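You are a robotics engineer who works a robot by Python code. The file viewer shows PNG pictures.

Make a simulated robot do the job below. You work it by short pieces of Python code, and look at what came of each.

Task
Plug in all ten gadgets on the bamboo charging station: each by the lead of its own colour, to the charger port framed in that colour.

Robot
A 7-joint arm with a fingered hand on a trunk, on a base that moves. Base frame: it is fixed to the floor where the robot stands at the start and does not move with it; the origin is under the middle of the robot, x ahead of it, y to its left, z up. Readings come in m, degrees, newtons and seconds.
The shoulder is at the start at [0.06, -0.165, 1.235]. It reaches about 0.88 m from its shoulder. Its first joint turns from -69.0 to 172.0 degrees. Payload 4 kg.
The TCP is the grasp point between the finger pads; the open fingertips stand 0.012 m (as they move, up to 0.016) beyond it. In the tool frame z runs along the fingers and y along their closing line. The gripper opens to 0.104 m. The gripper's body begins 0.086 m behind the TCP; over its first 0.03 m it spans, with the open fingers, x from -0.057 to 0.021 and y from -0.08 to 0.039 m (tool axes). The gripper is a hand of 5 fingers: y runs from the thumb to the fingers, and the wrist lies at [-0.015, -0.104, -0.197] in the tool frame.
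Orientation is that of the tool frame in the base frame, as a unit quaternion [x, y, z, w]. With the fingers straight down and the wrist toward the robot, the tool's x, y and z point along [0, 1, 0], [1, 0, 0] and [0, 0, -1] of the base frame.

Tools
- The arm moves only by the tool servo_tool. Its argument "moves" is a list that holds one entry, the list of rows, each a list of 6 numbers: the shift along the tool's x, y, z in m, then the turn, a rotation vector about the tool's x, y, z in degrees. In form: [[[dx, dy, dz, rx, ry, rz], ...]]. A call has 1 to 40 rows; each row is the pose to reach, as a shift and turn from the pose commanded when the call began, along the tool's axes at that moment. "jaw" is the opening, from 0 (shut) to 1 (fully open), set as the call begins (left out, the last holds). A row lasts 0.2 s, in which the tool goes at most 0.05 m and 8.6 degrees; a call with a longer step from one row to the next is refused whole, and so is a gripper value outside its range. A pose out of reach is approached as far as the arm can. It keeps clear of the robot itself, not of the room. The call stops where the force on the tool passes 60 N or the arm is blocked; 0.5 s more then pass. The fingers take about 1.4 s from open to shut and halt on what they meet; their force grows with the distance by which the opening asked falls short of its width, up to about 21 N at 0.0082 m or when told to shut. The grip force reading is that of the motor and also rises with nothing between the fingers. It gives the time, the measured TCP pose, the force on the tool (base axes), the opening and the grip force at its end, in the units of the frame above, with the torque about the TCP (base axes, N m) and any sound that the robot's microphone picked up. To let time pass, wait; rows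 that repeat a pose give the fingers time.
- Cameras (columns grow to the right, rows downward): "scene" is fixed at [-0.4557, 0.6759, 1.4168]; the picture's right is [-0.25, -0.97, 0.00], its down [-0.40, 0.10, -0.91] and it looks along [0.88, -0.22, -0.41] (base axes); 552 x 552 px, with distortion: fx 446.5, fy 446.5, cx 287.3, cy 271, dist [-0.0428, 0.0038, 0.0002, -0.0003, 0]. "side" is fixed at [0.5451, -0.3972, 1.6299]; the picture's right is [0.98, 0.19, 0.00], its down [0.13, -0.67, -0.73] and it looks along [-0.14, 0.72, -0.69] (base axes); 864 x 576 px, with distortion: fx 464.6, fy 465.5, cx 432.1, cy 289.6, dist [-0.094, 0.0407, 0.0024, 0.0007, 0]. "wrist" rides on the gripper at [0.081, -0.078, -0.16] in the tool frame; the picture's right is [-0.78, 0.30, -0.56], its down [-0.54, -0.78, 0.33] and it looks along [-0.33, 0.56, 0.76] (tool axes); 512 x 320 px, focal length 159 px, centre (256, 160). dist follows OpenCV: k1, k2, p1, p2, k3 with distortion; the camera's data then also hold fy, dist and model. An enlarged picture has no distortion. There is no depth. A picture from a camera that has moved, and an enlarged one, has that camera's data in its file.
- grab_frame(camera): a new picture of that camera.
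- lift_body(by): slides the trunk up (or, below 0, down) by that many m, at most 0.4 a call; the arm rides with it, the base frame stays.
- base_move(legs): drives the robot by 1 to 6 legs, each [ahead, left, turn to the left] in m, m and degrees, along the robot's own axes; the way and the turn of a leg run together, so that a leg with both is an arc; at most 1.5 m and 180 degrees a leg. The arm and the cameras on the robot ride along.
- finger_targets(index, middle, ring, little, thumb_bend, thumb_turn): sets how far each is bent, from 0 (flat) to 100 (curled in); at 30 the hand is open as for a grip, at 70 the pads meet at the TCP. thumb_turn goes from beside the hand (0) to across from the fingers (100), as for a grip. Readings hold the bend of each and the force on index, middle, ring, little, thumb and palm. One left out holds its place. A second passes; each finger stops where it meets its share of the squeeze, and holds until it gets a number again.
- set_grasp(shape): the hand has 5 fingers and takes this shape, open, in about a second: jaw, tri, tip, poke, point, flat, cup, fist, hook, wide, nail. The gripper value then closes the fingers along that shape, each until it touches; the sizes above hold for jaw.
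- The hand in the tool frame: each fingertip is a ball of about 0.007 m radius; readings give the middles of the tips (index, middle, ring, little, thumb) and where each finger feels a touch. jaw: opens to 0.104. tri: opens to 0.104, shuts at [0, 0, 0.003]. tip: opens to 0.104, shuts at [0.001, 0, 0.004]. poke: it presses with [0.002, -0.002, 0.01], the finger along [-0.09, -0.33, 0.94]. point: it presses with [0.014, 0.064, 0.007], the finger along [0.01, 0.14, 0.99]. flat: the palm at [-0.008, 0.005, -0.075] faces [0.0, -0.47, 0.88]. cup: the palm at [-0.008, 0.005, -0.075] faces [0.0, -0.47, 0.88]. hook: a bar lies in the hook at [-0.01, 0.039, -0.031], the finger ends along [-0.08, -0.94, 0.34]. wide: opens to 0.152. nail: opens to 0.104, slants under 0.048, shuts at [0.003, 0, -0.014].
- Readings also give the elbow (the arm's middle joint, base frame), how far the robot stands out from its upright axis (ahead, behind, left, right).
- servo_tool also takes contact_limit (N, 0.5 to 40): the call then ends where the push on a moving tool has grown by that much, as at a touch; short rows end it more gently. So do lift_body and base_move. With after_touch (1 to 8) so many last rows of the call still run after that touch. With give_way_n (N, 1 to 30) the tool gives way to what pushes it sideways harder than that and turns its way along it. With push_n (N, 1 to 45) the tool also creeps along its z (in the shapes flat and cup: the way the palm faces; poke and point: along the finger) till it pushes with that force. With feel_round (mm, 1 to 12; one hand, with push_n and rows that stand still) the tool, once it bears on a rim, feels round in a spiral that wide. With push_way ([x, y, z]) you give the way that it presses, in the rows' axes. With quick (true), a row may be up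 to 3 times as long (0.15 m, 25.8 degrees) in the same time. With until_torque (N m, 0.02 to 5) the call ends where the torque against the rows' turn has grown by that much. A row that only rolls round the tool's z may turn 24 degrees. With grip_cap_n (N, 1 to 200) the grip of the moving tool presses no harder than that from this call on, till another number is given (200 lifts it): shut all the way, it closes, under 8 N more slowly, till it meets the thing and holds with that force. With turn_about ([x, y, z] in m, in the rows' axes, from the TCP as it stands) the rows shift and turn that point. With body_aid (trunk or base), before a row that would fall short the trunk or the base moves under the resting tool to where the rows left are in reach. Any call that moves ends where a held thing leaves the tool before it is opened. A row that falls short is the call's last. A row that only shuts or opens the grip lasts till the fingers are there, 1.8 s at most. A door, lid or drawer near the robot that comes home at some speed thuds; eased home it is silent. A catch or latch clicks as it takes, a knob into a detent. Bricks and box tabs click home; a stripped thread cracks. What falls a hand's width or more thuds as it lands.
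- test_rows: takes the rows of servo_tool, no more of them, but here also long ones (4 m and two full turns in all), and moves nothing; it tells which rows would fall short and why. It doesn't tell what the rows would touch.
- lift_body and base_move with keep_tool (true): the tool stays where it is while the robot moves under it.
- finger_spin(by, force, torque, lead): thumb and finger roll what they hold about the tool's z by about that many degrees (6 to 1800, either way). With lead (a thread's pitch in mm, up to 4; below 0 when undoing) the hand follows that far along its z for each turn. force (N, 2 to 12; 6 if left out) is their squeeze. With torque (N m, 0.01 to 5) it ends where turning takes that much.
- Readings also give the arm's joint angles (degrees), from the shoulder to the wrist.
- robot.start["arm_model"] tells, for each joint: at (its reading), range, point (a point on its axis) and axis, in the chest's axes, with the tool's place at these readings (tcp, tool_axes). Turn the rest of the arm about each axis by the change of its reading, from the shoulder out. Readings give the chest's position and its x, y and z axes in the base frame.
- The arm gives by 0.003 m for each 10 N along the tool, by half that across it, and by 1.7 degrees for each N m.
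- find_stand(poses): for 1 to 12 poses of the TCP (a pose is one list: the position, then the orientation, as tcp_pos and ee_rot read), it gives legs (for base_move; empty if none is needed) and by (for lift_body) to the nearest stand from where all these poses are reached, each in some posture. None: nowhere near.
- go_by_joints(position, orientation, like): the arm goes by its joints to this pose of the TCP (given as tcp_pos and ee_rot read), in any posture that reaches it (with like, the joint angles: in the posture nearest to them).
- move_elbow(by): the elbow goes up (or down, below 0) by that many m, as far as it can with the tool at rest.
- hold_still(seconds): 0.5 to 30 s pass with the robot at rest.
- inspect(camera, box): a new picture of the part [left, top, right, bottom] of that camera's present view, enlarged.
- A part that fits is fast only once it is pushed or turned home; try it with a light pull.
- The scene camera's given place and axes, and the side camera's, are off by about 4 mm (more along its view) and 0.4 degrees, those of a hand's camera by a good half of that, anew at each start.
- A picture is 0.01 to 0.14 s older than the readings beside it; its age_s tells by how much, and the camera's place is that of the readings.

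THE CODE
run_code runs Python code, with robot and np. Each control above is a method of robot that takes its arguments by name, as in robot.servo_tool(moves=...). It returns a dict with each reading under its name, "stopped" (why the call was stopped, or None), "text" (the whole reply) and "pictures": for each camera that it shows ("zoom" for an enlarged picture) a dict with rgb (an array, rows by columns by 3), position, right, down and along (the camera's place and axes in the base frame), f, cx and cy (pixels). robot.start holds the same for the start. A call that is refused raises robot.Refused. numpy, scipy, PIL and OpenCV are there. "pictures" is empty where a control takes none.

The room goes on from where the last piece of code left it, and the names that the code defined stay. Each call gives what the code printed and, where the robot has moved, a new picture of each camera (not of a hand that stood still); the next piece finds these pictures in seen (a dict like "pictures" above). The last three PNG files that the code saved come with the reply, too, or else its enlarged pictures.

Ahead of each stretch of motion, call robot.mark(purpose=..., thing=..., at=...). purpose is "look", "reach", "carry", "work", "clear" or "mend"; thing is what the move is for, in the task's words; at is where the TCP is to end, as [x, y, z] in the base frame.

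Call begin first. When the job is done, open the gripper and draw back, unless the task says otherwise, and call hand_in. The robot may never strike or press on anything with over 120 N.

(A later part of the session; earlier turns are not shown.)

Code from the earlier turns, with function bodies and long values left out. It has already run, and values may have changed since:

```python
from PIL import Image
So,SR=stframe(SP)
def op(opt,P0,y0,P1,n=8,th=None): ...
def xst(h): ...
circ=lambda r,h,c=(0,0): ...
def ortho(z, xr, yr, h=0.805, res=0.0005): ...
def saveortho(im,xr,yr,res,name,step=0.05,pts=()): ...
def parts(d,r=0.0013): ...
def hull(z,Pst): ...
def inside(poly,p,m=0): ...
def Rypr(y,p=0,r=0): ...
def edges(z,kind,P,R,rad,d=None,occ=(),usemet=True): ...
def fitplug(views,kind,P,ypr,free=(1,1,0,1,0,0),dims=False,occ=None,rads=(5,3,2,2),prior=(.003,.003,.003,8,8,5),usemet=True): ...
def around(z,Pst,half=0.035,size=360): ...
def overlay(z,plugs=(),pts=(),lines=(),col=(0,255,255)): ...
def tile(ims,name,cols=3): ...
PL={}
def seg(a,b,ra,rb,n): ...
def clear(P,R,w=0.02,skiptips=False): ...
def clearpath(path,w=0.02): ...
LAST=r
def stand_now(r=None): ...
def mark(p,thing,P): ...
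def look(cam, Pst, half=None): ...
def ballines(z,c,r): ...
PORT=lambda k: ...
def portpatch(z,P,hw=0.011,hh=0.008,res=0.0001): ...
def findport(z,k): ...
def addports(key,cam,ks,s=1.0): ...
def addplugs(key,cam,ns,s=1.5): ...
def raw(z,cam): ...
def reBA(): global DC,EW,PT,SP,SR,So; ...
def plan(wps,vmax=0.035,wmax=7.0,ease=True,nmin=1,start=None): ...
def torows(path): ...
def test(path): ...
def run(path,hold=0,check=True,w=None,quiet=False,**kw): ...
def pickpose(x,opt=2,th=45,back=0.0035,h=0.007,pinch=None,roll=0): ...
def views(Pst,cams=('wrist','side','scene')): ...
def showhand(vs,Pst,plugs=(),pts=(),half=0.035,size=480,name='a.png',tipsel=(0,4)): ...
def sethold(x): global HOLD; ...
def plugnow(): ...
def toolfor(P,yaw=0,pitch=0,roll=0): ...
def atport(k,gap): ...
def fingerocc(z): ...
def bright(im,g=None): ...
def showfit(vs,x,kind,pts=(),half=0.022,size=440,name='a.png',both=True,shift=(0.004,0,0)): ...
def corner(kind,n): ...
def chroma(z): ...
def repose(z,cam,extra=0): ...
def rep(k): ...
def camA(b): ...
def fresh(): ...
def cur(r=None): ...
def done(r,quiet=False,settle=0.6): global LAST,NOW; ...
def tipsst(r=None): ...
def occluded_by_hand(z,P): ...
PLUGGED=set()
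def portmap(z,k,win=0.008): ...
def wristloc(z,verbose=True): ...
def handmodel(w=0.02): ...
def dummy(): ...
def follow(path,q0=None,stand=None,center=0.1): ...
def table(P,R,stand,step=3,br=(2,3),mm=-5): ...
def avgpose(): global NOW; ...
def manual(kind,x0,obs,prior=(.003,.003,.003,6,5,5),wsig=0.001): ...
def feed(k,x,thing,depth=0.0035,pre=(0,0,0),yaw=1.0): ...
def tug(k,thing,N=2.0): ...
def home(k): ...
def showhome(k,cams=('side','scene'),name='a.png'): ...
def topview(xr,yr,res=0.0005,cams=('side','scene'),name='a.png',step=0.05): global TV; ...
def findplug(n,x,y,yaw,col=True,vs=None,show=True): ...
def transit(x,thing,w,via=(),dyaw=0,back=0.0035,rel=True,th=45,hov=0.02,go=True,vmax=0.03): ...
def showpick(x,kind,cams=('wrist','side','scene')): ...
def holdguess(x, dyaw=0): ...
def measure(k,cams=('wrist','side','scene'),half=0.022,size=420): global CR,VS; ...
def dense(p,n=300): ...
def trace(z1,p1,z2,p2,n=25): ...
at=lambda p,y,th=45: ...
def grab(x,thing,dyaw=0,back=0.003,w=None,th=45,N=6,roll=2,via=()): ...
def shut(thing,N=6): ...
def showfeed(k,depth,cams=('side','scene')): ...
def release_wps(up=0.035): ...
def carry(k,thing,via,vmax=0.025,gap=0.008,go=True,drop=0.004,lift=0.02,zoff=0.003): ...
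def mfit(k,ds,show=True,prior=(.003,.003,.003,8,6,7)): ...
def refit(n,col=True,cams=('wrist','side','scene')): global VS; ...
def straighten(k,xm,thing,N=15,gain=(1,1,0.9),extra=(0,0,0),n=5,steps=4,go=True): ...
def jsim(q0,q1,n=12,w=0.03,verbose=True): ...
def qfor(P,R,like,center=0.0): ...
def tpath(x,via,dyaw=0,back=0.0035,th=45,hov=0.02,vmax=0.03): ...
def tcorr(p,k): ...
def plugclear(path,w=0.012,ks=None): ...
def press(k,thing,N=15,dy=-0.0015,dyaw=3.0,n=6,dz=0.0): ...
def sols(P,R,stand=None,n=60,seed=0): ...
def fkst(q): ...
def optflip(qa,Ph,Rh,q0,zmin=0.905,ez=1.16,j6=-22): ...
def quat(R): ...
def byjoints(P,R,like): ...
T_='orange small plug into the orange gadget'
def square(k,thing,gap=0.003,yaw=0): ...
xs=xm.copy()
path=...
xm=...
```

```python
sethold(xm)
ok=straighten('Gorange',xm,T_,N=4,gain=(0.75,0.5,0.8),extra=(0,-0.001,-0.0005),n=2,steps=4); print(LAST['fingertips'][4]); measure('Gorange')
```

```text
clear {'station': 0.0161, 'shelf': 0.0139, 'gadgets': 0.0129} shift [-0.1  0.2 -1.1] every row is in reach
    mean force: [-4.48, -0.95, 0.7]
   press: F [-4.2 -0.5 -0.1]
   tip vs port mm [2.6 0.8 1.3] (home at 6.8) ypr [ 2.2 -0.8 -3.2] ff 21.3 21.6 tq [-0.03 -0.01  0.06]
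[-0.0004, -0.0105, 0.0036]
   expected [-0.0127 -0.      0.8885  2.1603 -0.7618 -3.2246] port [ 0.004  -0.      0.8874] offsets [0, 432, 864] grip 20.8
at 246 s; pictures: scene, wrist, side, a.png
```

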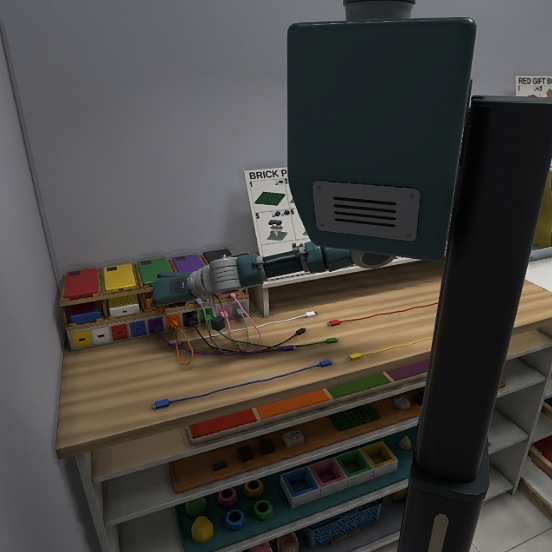

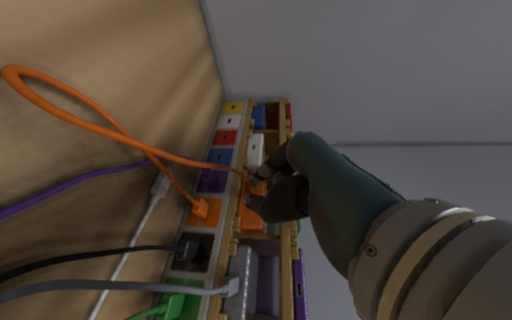

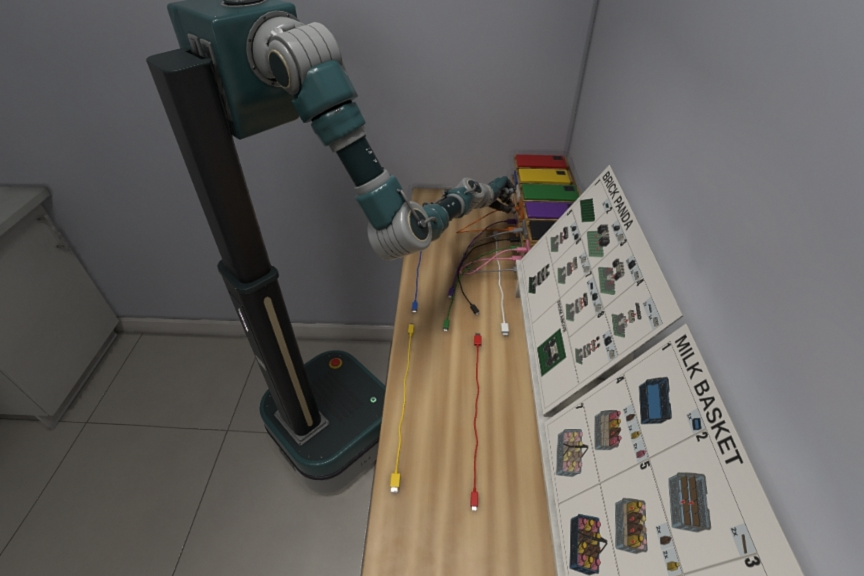

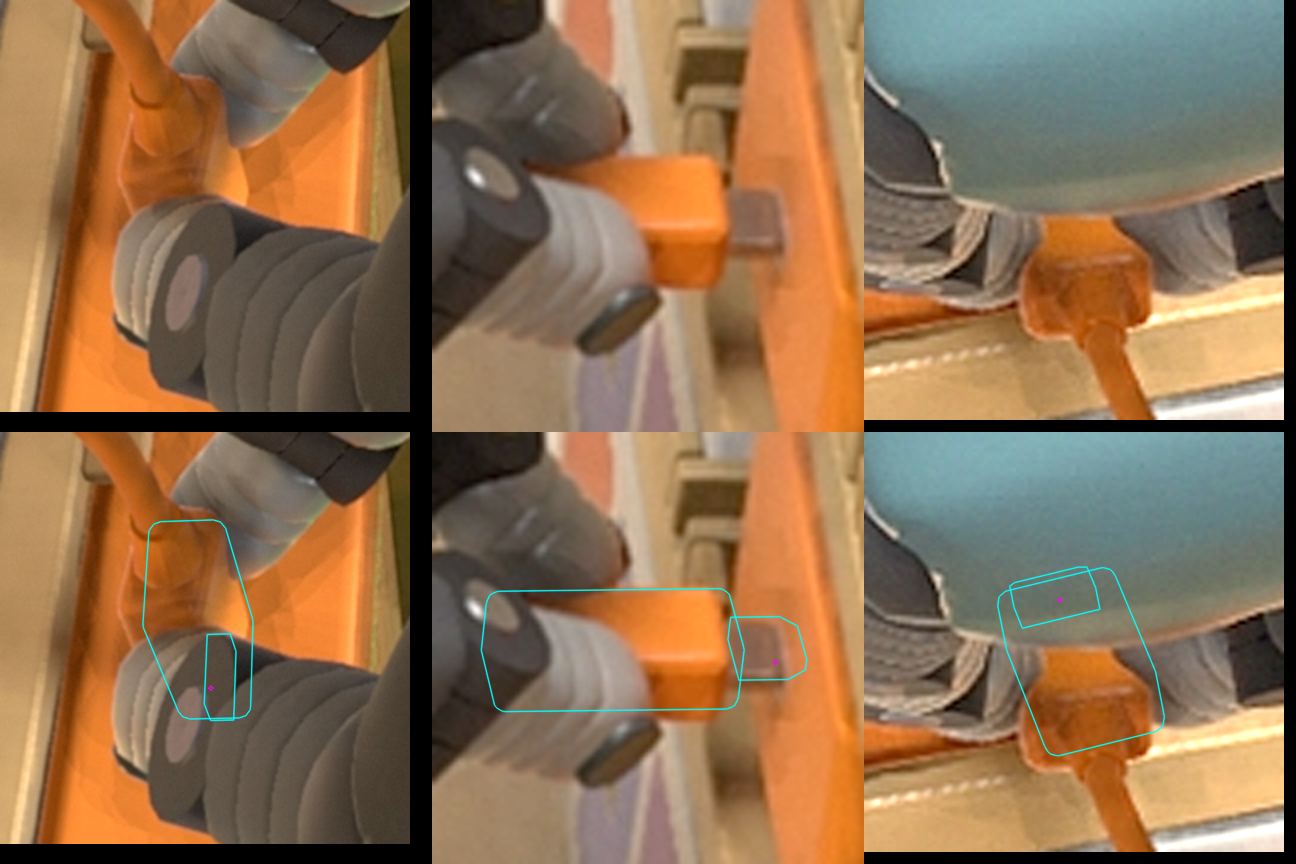

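```python
xm=mfit('Gorange',[dict(rtl=(223,84),rtr=(193,186),rbr=(117,180),ftl=(247,175)),dict(ftl=(286,157),ftr=(295,225),fbr=(290,288)),dict(rtl=(160,272),rtr=(285,257),rbr=(290,327),rbl=(160,340))],prior=(.003,.003,.003,10,8,12))
```

```text
res [-2.1 -0.4  0.1  0.2  2.6 -1.  -0.7  0.9 -0.7  0.1  1.1  1.5 -0.3 -1.9  2.9  0.8 -1.7  2.1 -3.6 -1.2  2.9 -1.7] wrist shift [-0.1 -0.7  0.3]
   fit [-0.0134  0.0017  0.8869  2.8447 -0.3979  6.5919] tip vs port [ 1.8  2.7 -0.4]
at 246 s; pictures: a.png
```

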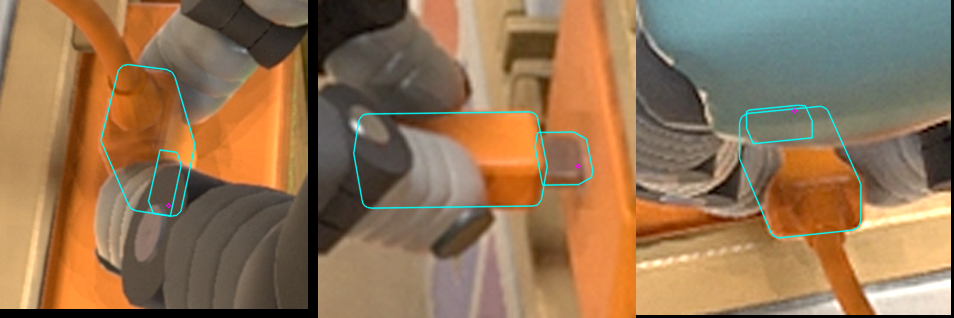

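```python
sethold(xm); P,R=cur(); Q=Rypr(-1,0,-3); piv=PORT('Gorange')
def rel(d,s=1): 
    Qs=Rypr(-1*s,0,-3*s); return (piv+Qs@(P-piv)+np.array(d)/1000,Qs@R)
path=[rel([-1.6,0,0],0.3),rel([-1.8,-0.9,0.5],0.7),rel([-1.6,-1.6,1.0]),rel([-0.5,-1.6,1.0]),rel([1,-1.5,0.9]),rel([2.5,-1.4,0.8])]
mark('work',T_,path[-1][0]); run(path,hold=1,quiet=True); avgpose(); print('F',(np.array(LAST['ft_force'])@SR).round(1),LAST['fingertips'][4]); rep('Gorange'); showfeed('Gorange',0.002)
```

```text
F [-4.9  0.9  0.8] [-0.0004, -0.01, 0.0023]
   tip vs port mm [ 2.8  1.5 -0.4] (home at 6.8) ypr [ 1.9 -0.2  3.6] ff 21.6 20.5 tq [-0.01 -0.02  0.04]
at 248 s; pictures: scene, wrist, side, a.png
```

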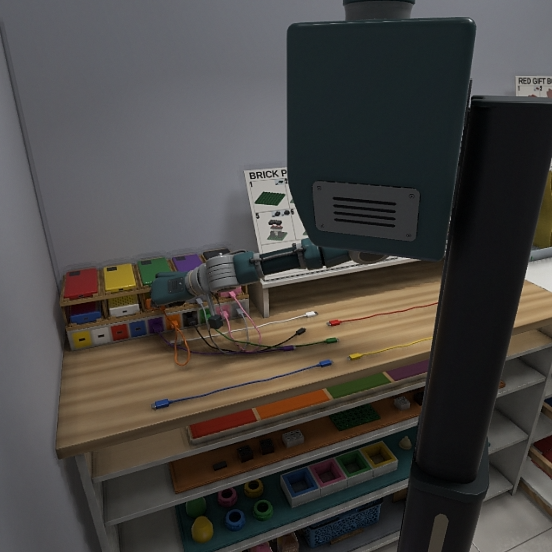

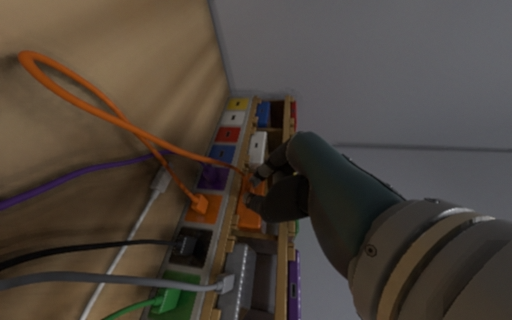

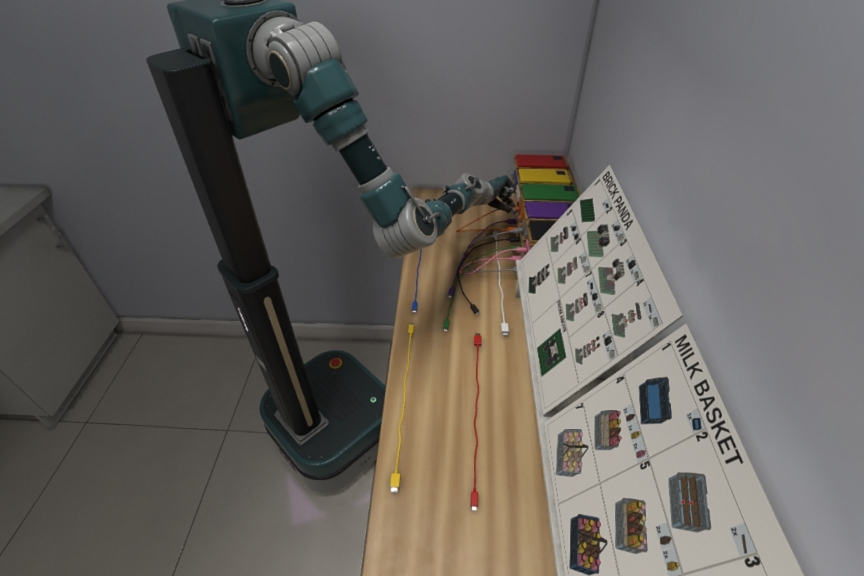

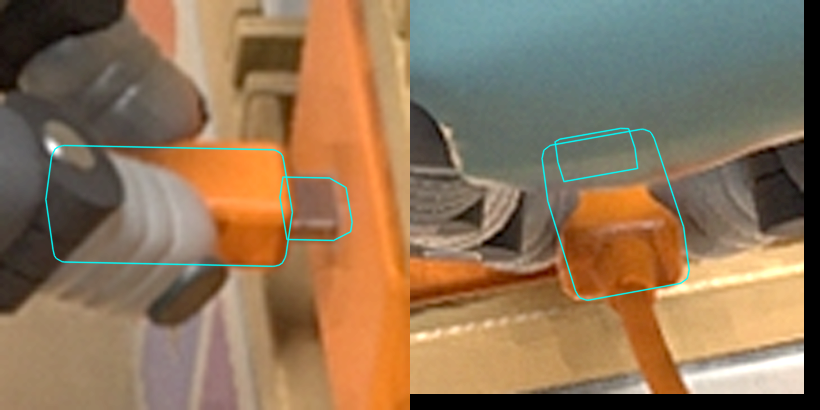

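```python
xq=plugnow(); xq[3:]=(-0.5,0,3.5)
ok=straighten('Gorange',xq,T_,N=15,gain=(1,1,0.9),extra=(0,-0.0005,0.0003),n=7,steps=3)
if ok: tug('Gorange',T_); PLUGGED.add('Gorange')
showhome('Gorange')
```

```text
clear {'station': 0.016, 'shelf': 0.0131, 'gadgets': 0.0113} shift [ 0.  -0.4  0.3] every row is in reach
    mean force: [-12.61, -0.73, 1.14] / heard: snap
   press: F [-12.    0.4   0.4]
   tip vs port mm [9.1 0.8 0.2] (home at 6.8) ypr [ 2.7 -0.1  0.4] ff 22.4 22.2 tq [0.03 0.05 0.05]
    mean force: [-0.3, 2.01, -0.85]
   tug: F [ 3.6  1.8 -1.9]
   tip vs port mm [ 5.3 -0.9 -0.6] (home at 6.8) ypr [ 2.2 -0.4  0.1] ff 21.7 20.4 tq [-0.01  0.02  0.  ]
at 252 s; pictures: scene, wrist, side, a.png
```

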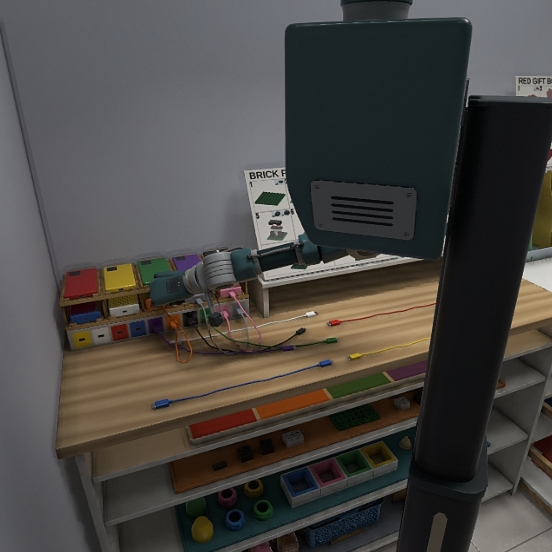

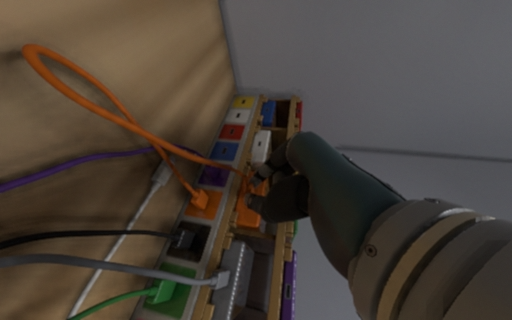

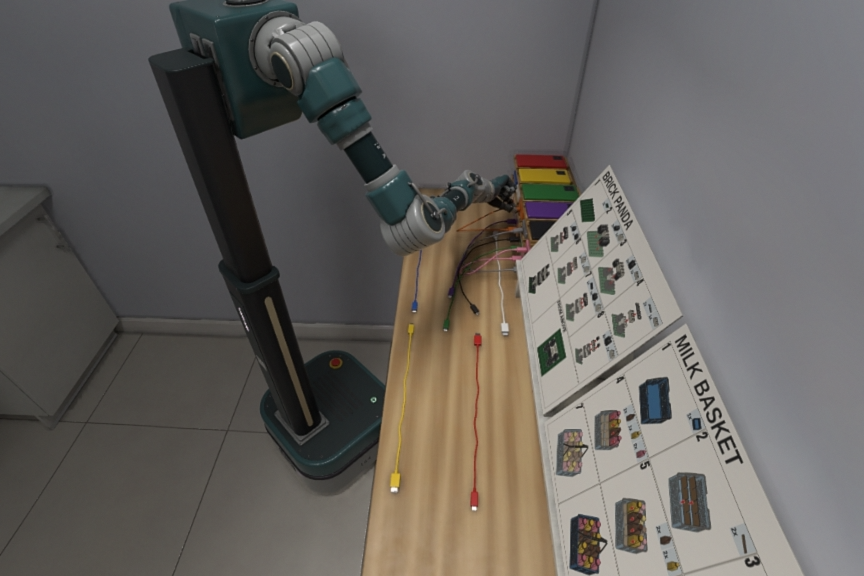

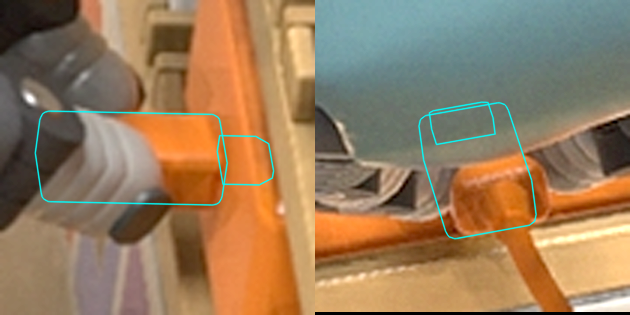

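```python
T_='black small plug'
TV=[look(c,PL['blackS'][:3]) for c in ('side','scene')]; findplug('blackS',-0.1305,-0.3228,-62.5,col=False,show=False)
via=[at([-0.105,-0.13,0.94],-22),at([-0.135,-0.27,0.905],-52)]
transit(PL['blackS'],T_,0.024,via=via,vmax=0.035)
xf=refit('blackS',False,('wrist','side','scene'))
```

```text
blackS [ -0.1305  -0.3233   0.8057 -62.8543   0.       0.    ] [42, 39] 0.61
17 {'bench': 0.0118, 'wall': 0.206, 'riser': 0.0704, 'leg': 0.0782, 'station': 0.0667, 'shelf': 0.0394, 'gadgets': 0.0424, 'board': 0.0842}
t 258.4 | P [-0.1373 -0.3137  0.8262] (settled [ 0.1 -0.6  0.7] ) F [ 0.1  0.4 -0.1] w 0.0255 grip 0.2 q [-27  28 -13 102 -40 -71  44] elb [-0.42 -0.51  1.11]
    off mm [-3.3  0.4  2.1] deg [0.2 0.1 0. ]
blackS [ -0.1305  -0.3233   0.8057 -62.8543   0.       0.    ] -> [ -0.1305  -0.3235   0.8057 -63.5918   0.       0.    ] [67, 42, 22] 0.3
at 258 s; pictures: scene, wrist, side, a.png
```

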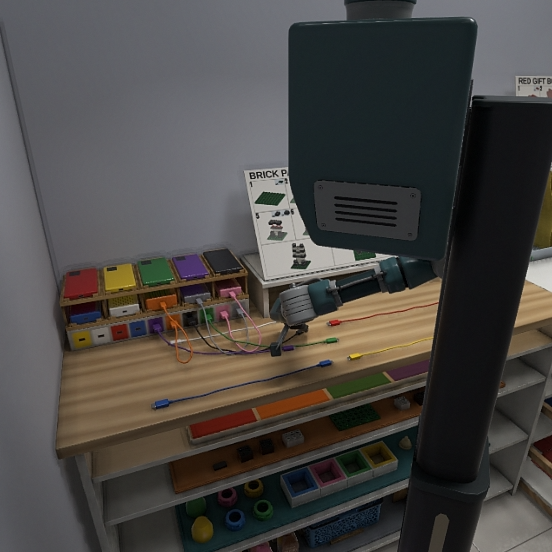

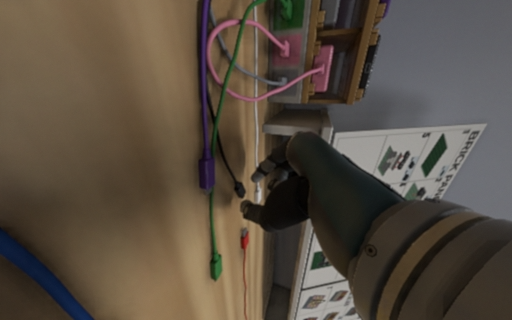

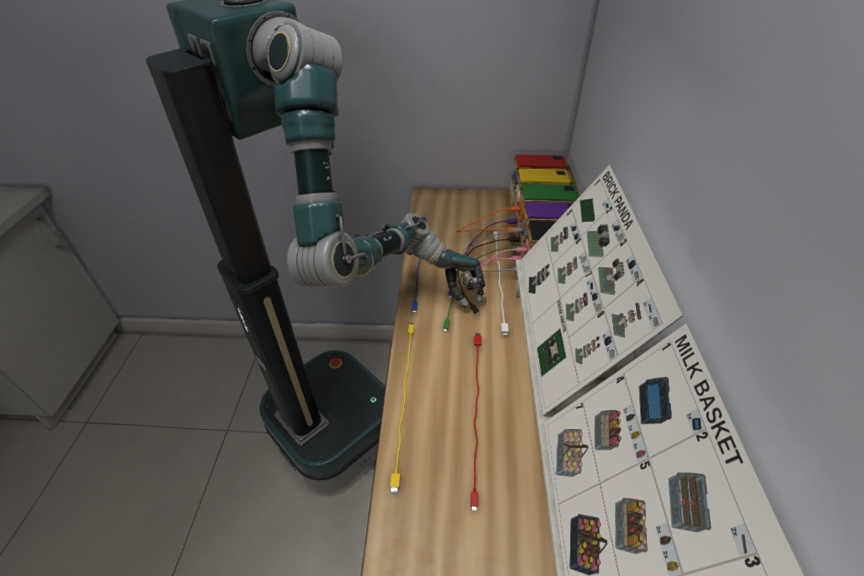

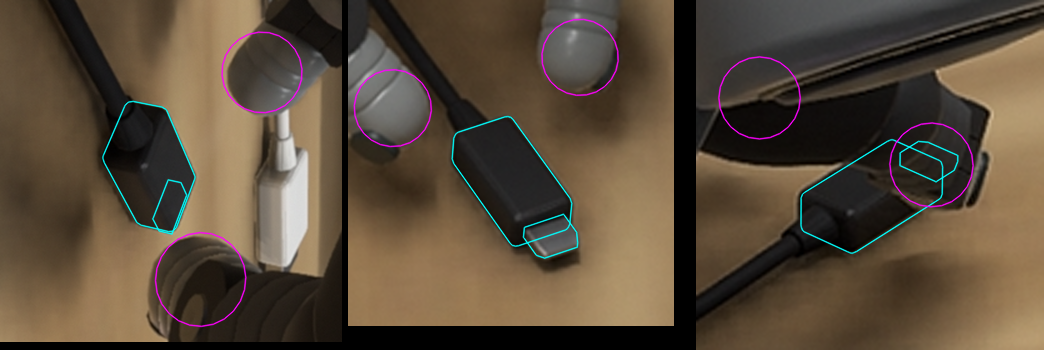

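```python
def cz(c,box): return robot.inspect(camera=c,box=box)['pictures']['zoom']['rgb']
ims=[cz('wrist',[170,0,330,160]),cz('scene',[185,295,285,370]),cz('side',[445,215,535,300])]
print([i.shape for i in ims]); 
tile([np.array(Image.fromarray(np.uint8(255*(i/255)**0.7)).resize((int(600*i.shape[1]/i.shape[0]),600))) for i in ims],'a.png',2)
```

```text
[(320, 512, 3), (552, 552, 3), (576, 864, 3)]
at 258 s; pictures: a.png
```

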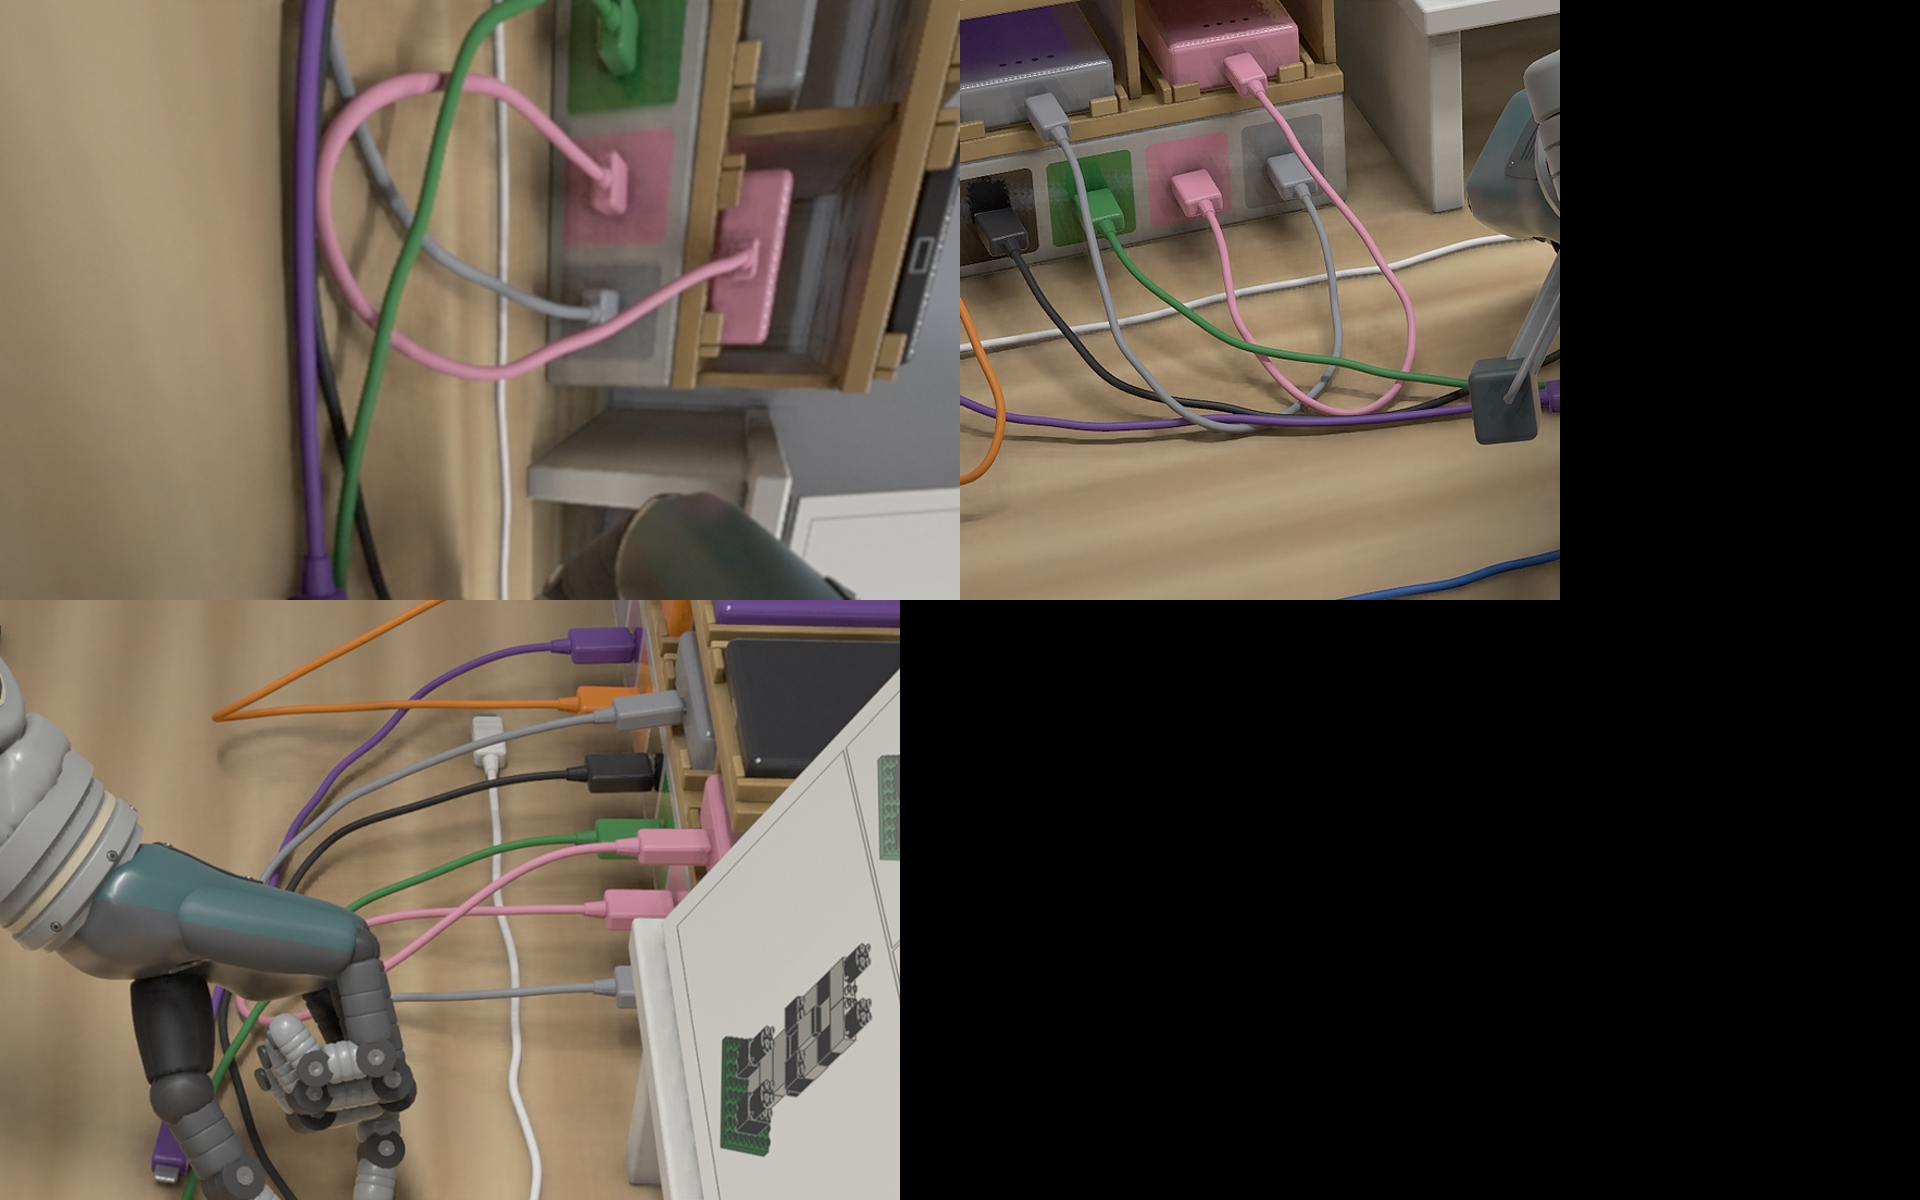

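```python
x=(PL['blackS']+xf)/2
grab(x,T_); shut(T_); print(holdguess(x), LAST['fingertips'][4],[l for l in LAST['text'].split('\n') if l.startswith('touch')])
viaK=[([-0.148,-0.30,0.87],-52),([-0.15,-0.245,0.942],-30),([-0.09,-0.195,0.96],-8)]
p=carry('Gblack',T_,viaK,go=False); print(plugclear(p))
showfit([look(c,x[:3]) for c in ('side',)],plugnow(),'S',[],both=True,size=300)
```

```text
near: [-0.5 -0.7  0.6] F [-0.6 -0.3  0.7]
    mean force: [-0.75, 1.06, 4.97]
down: [-0.   0.6 -0.5] F [0.4 1.9 7.8] tips z [0.8076 0.8087] ff [0.1, 0.0, 0.0, 0.0, 6.8, 0.0]
    mean force: [0.68, 1.04, 6.43]
shut: grip 21.0 ff [25.3, 0.0, 0.0, 0.0, 19.7, 0.0] tips z [0.8091 0.8112] apart 0.0212 F [ 1.4 -0.2  4.6]
[ -0.1277  -0.322    0.8057 -63.3009   0.       0.    ] [-0.0016, -0.0098, 0.0029] ['touch: [[0.0009, 0.0093, 0.0062], -, -, -, [-0.0009, -0.0048, 0.003]]']
15 {'shelf': 0.0186, 'gadgets': 0.0208} home clear 0.0011
every row is in reach
(array([-32.,  31., -13., 111., -42., -70.,  42.]), True, array([-0.42, -0.54,  1.13]))
(array([-37.,  41., -14., 125., -39., -66.,  34.]), True, array([-0.39, -0.57,  1.17]))
(array([-37.,  53., -13., 129., -31., -56.,  30.]), True, array([-0.33, -0.58,  1.21]))
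(array([-31.,  65., -13., 120., -22., -35.,  29.]), True, array([-0.27, -0.57,  1.25]))
(array([-23.,  67., -17., 109., -19., -24.,  27.]), True, array([-0.25, -0.56,  1.26]))
{}
at 262 s; pictures: scene, wrist, side, a.png
```

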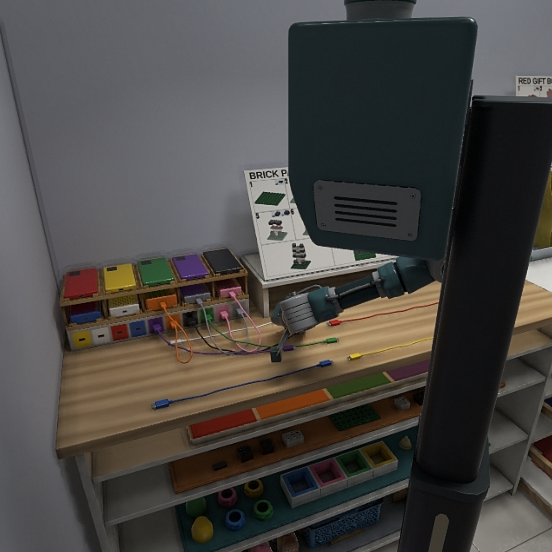

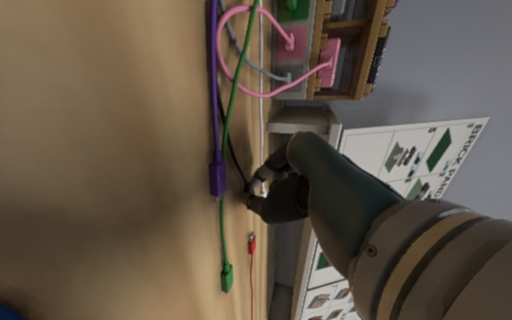

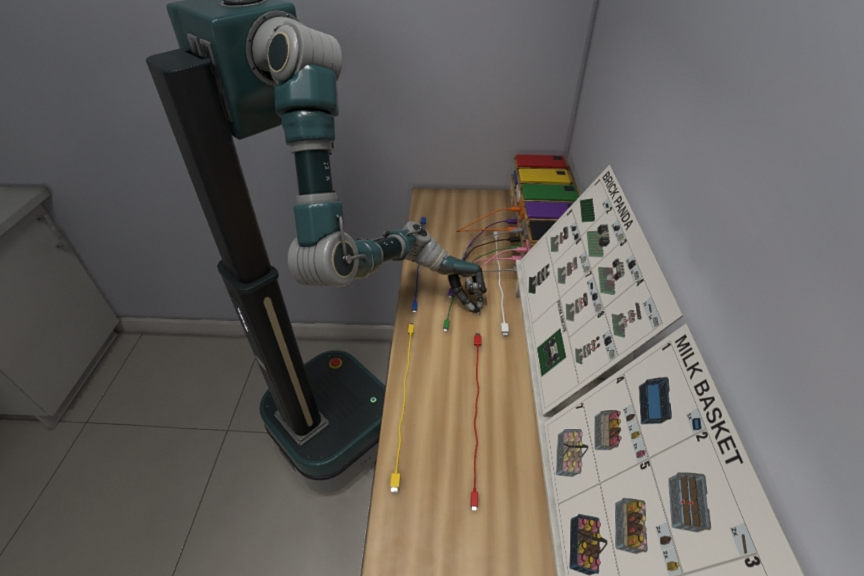

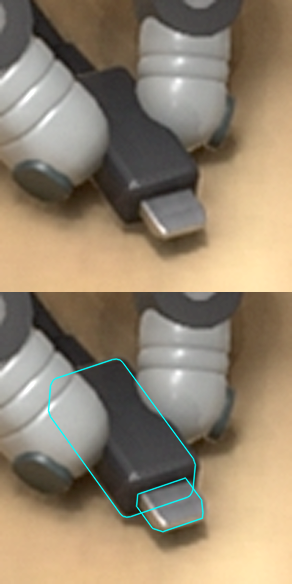

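```python
x=plugnow(); x[:3]+=Rypr(x[3])[:,0]*0.001; sethold(x)
carry('Gblack',T_,viaK,vmax=0.022); print(LAST['fingertips'][4]); measure('Gblack')
```

```text
16 {'shelf': 0.0196, 'gadgets': 0.0218} home clear 0.002
t 266.4 | P [-0.0289 -0.1807  0.9474] (settled [1.3 1.3 0.9] ) F [-0.5  0.2  0.3] w 0.0049 grip 9.2 q [-24  67 -16 110 -18 -24  27] elb [-0.25 -0.55  1.25]
    off mm [-0.3  0.3 -5.1] deg [-0.1  0.6 -0. ]
[0.0007, -0.0119, 0.0027]
   expected [-0.024  -0.1804  0.9401 -0.0777  0.5455 -0.1648] port [ 0.0043 -0.18    0.9427] offsets [0, 418, 836] grip 9.2
at 266 s; pictures: scene, wrist, side, a.png
```

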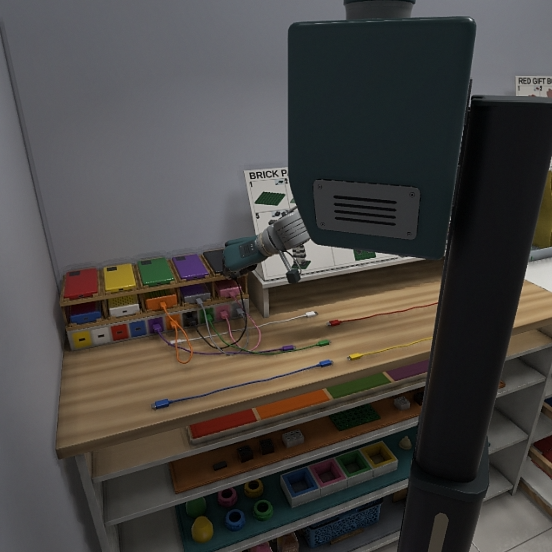

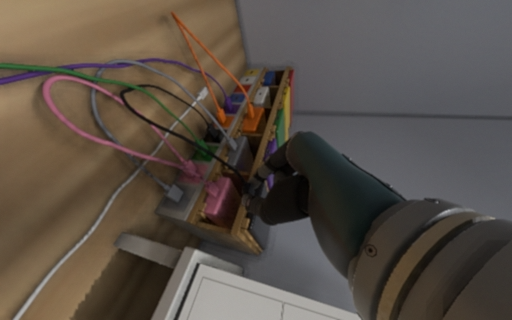

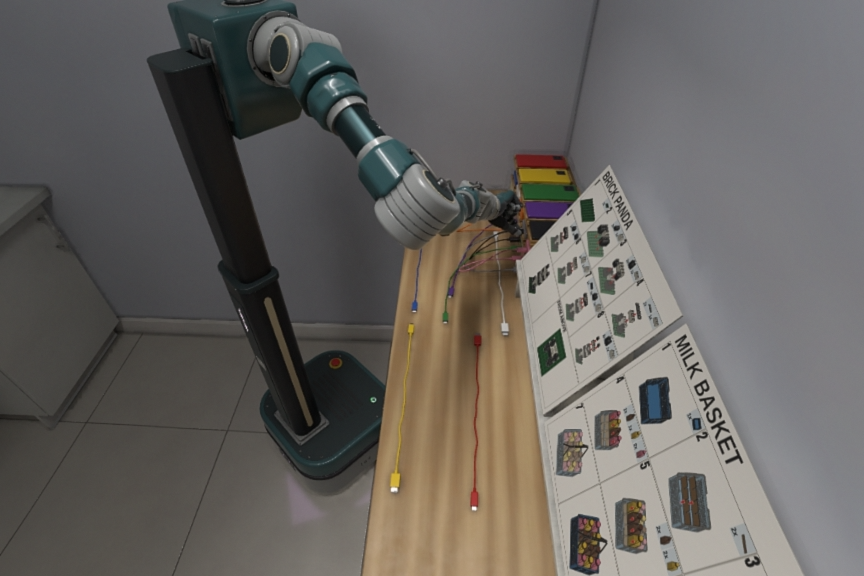

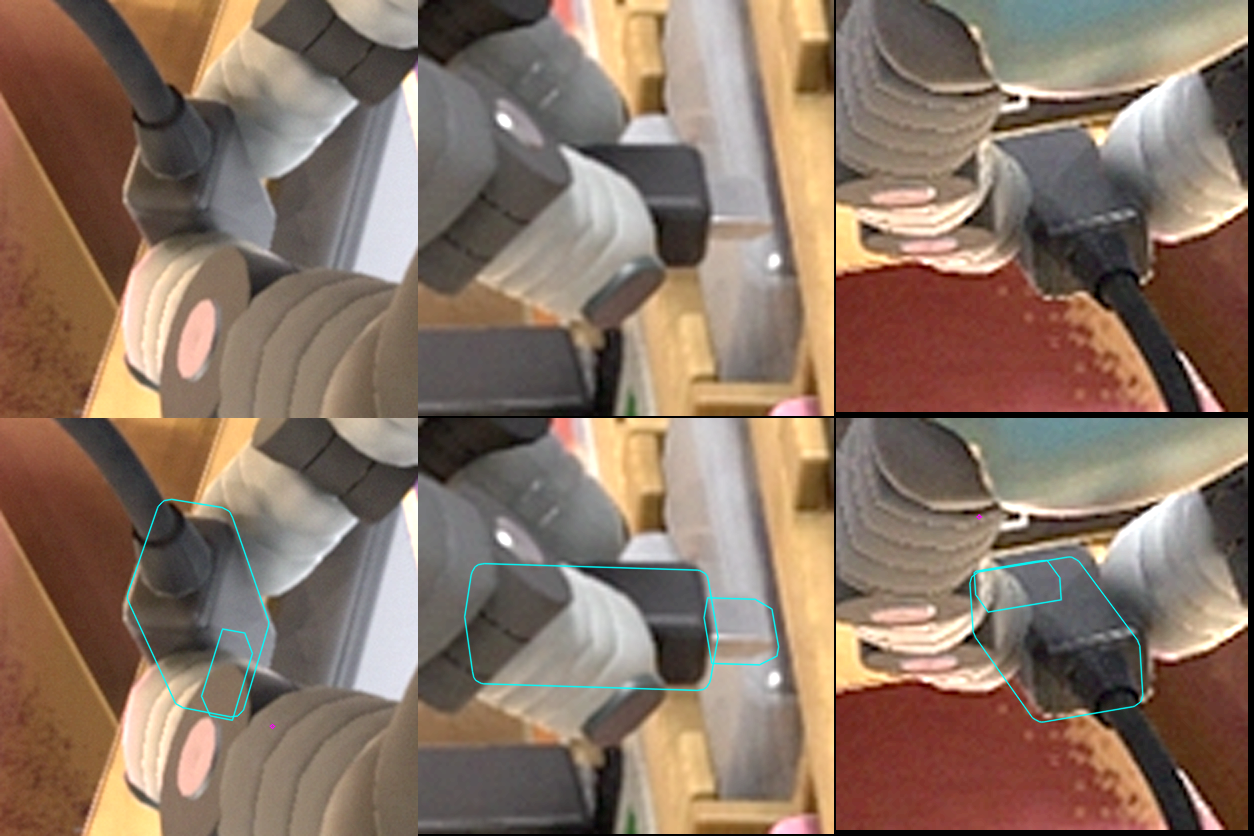

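```python
xm=mfit('Gblack',[dict(rtl=(231,105),rtr=(201,208),rbr=(123,200),ftl=(277,212)),dict(ftl=(283,147),ftr=(290,203),fbr=(285,267),mtl=(344,180),mtr=(350,222)),dict(rtl=(199,229),rtr=(308,211),rbr=(317,281),rbl=(205,299),ftr=(252,125))],prior=(.003,.003,.003,10,6,10))
```

```text
res [-0.2 -0.2 -0.7 -0.6  2.5 -1.5 -1.4  2.  -1.2 -0.6 -0.1  1.7 -1.1 -1.6  1.5  0.6  1.6 -1.1  2.1  1.9  0.4  1.8 -1.4 -1.8  1.5 -1.6 -1.5  0.7] wrist shift [-0.1 -1.1 -0.1]
   fit [-0.025  -0.1812  0.9415 -0.5898 -0.7296 -0.8596] tip vs port [-9.9 -1.4 -0.9]
at 266 s; pictures: a.png
```

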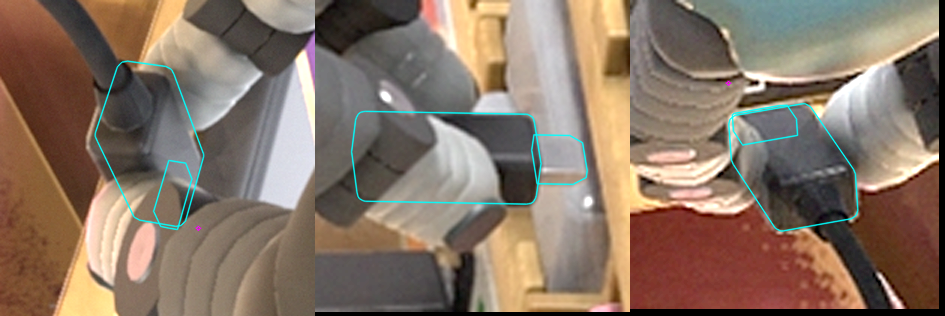

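```python
T_='black small plug into the black gadget'
tip,F=feed('Gblack',xm,T_,depth=0.0033,yaw=0,pre=(0,-0.0003,0)); print(LAST['fingertips'][4]); showfeed('Gblack',0.002)
```

```text
feed: F [-0.4 -1.8  0. ]
   tip vs port mm [ 2.7 -0.6  1.6] (home at 6.8) ypr [-0.1  0.4  0.1] ff 12.4 13.7 tq [ 0.01 -0.   -0.02]
[-0.002, -0.0114, 0.003]
at 269 s; pictures: scene, wrist, side, a.png
```

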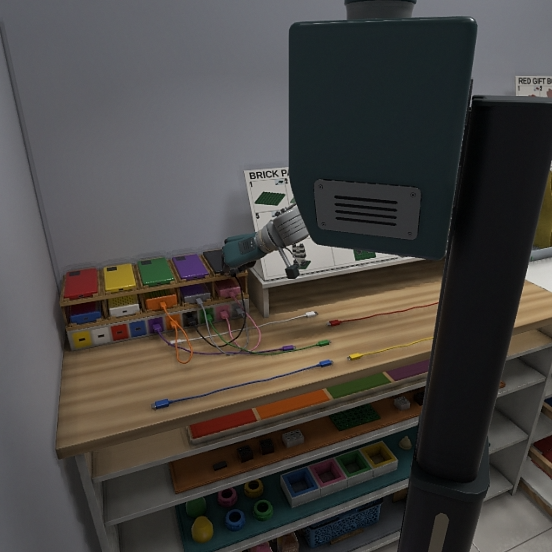

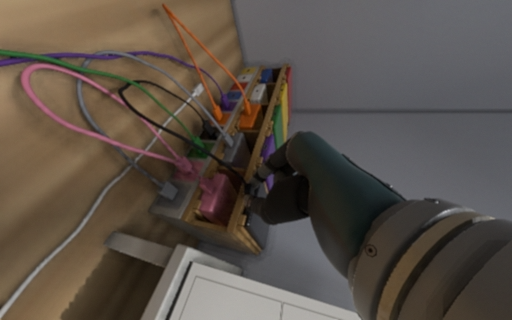

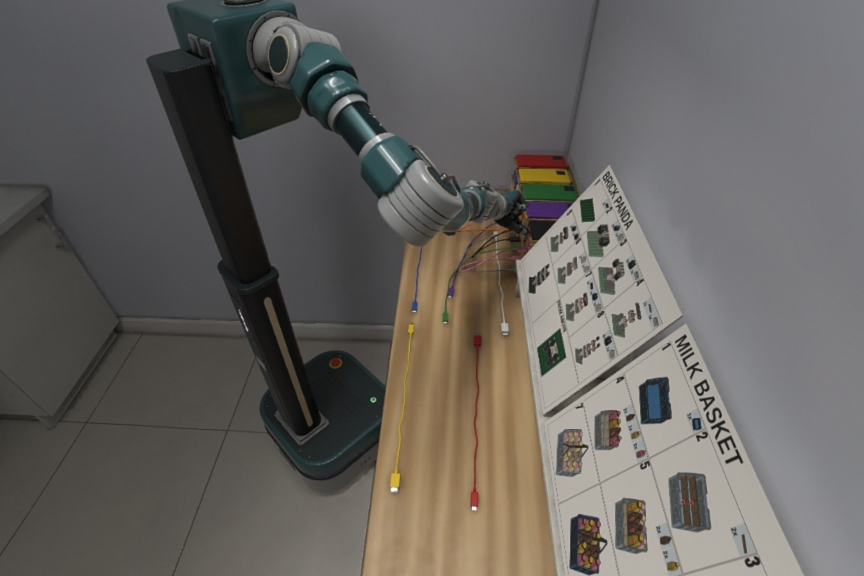

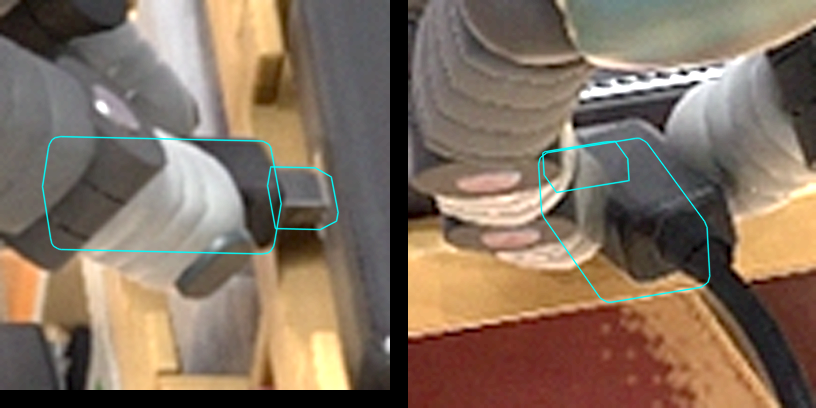

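```python
print([l for l in LAST['text'].split('\n') if l.startswith(('touch','fingertips'))]); measure('Gblack')
```

```text
['fingertips: [[0.0041, 0.0105, 0.0045], [-0.0077, -0.0016, -0.0587], [-0.0258, -0.0042, -0.0658], [-0.0372, -0.0055, -0.071], [-0.002, -0.0114, 0.003]]', 'touch: [[0.003, 0.0057, 0.0035], -, -, -, [-0.0009, -0.0074, 0.003]]']
   expected [-0.0124 -0.1806  0.9444 -0.1034  0.3639  0.1048] port [ 0.0043 -0.18    0.9427] offsets [0, 416, 832] grip 14.6
at 269 s; pictures: a.png
```

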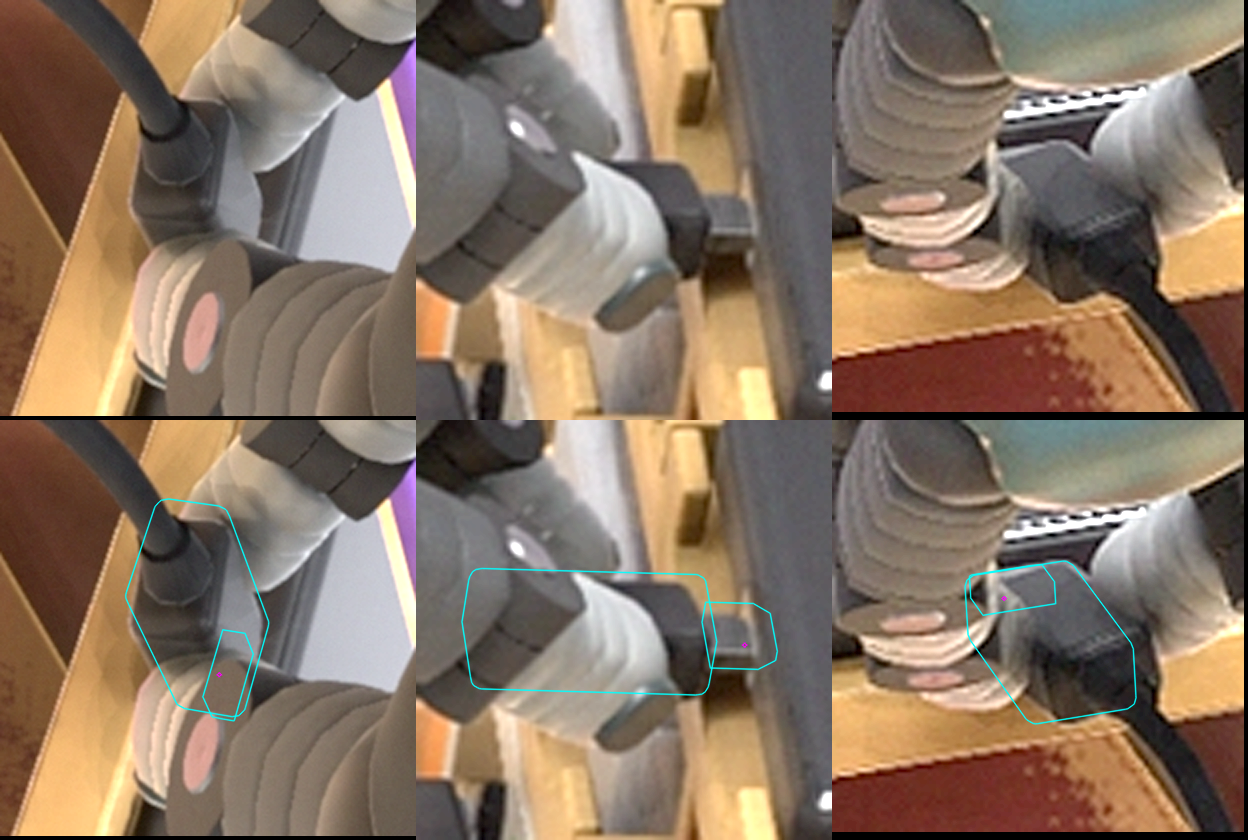

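```python
xm=mfit('Gblack',[dict(rtl=(232,108),rtr=(213,213),rbr=(131,218),ftl=(261,205)),dict(ftl=(267,164),ftr=(291,212),fbr=(286,276)),dict(rtl=(217,241),rtr=(315,203),rbr=(331,265),rbl=(236,305),ftr=(238,140))],prior=(.003,.003,.003,10,8,15))
```

```text
res [-2.6  0.2 -0.3  1.3  3.1 -0.9 -0.4 -0.8  0.9  0.1  0.6  0.8 -1.6 -0.8  0.6  0.2  0.6  1.4 -0.1  0.3 -1.1 -1.6  0.1 -0.8] wrist shift [ 0.  -0.9  0.9]
   fit [-0.0136 -0.1822  0.9449  4.5544  3.3282 -8.5838] tip vs port [ 1.4 -0.7  1.1]
at 269 s; pictures: a.png
```

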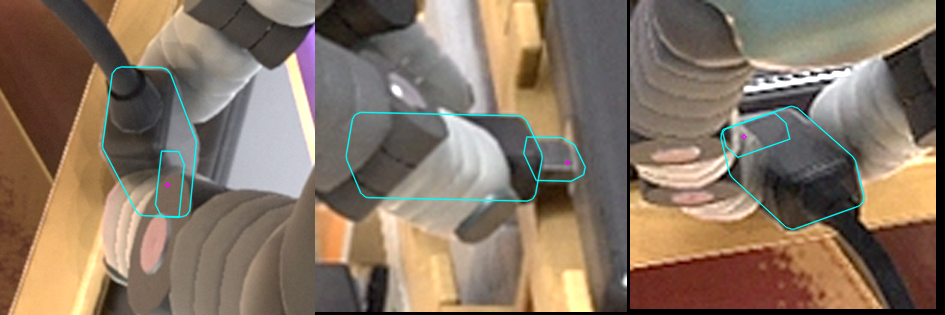

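```python
sethold(xm)
ok=straighten('Gblack',xm,T_,N=15,gain=(0.6,0.8,0.55),extra=(0,0.0004,-0.0007),n=7,steps=3); print(LAST['fingertips'][0],LAST['fingertips'][4])
if ok: tug('Gblack',T_); PLUGGED.add('Gblack')
showhome('Gblack')
```

```text
clear {'shelf': 0.0072, 'gadgets': 0.0097} shift [-0.3  0.8 -1.8] every row is in reach
    mean force: [-11.21, -2.3, 1.47] / heard: snap
   press: F [-14.4   0.2   1.2]
   tip vs port mm [ 8.5 -0.1  1.8] (home at 6.8) ypr [ 2.8  0.3 -3.7] ff 24.2 24.4 tq [0.02 0.07 0.01]
[0.002, 0.0099, 0.005] [-0.0003, -0.011, 0.0036]
    mean force: [-0.29, 0.25, 0.49]
   tug: F [ 4.  -0.1  0.1]
   tip vs port mm [3.8 0.9 0.1] (home at 6.8) ypr [ 2.3 -0.3 -4. ] ff 19.2 18.9 tq [-0.03 -0.02  0.03]
at 273 s; pictures: scene, wrist, side, a.png
```

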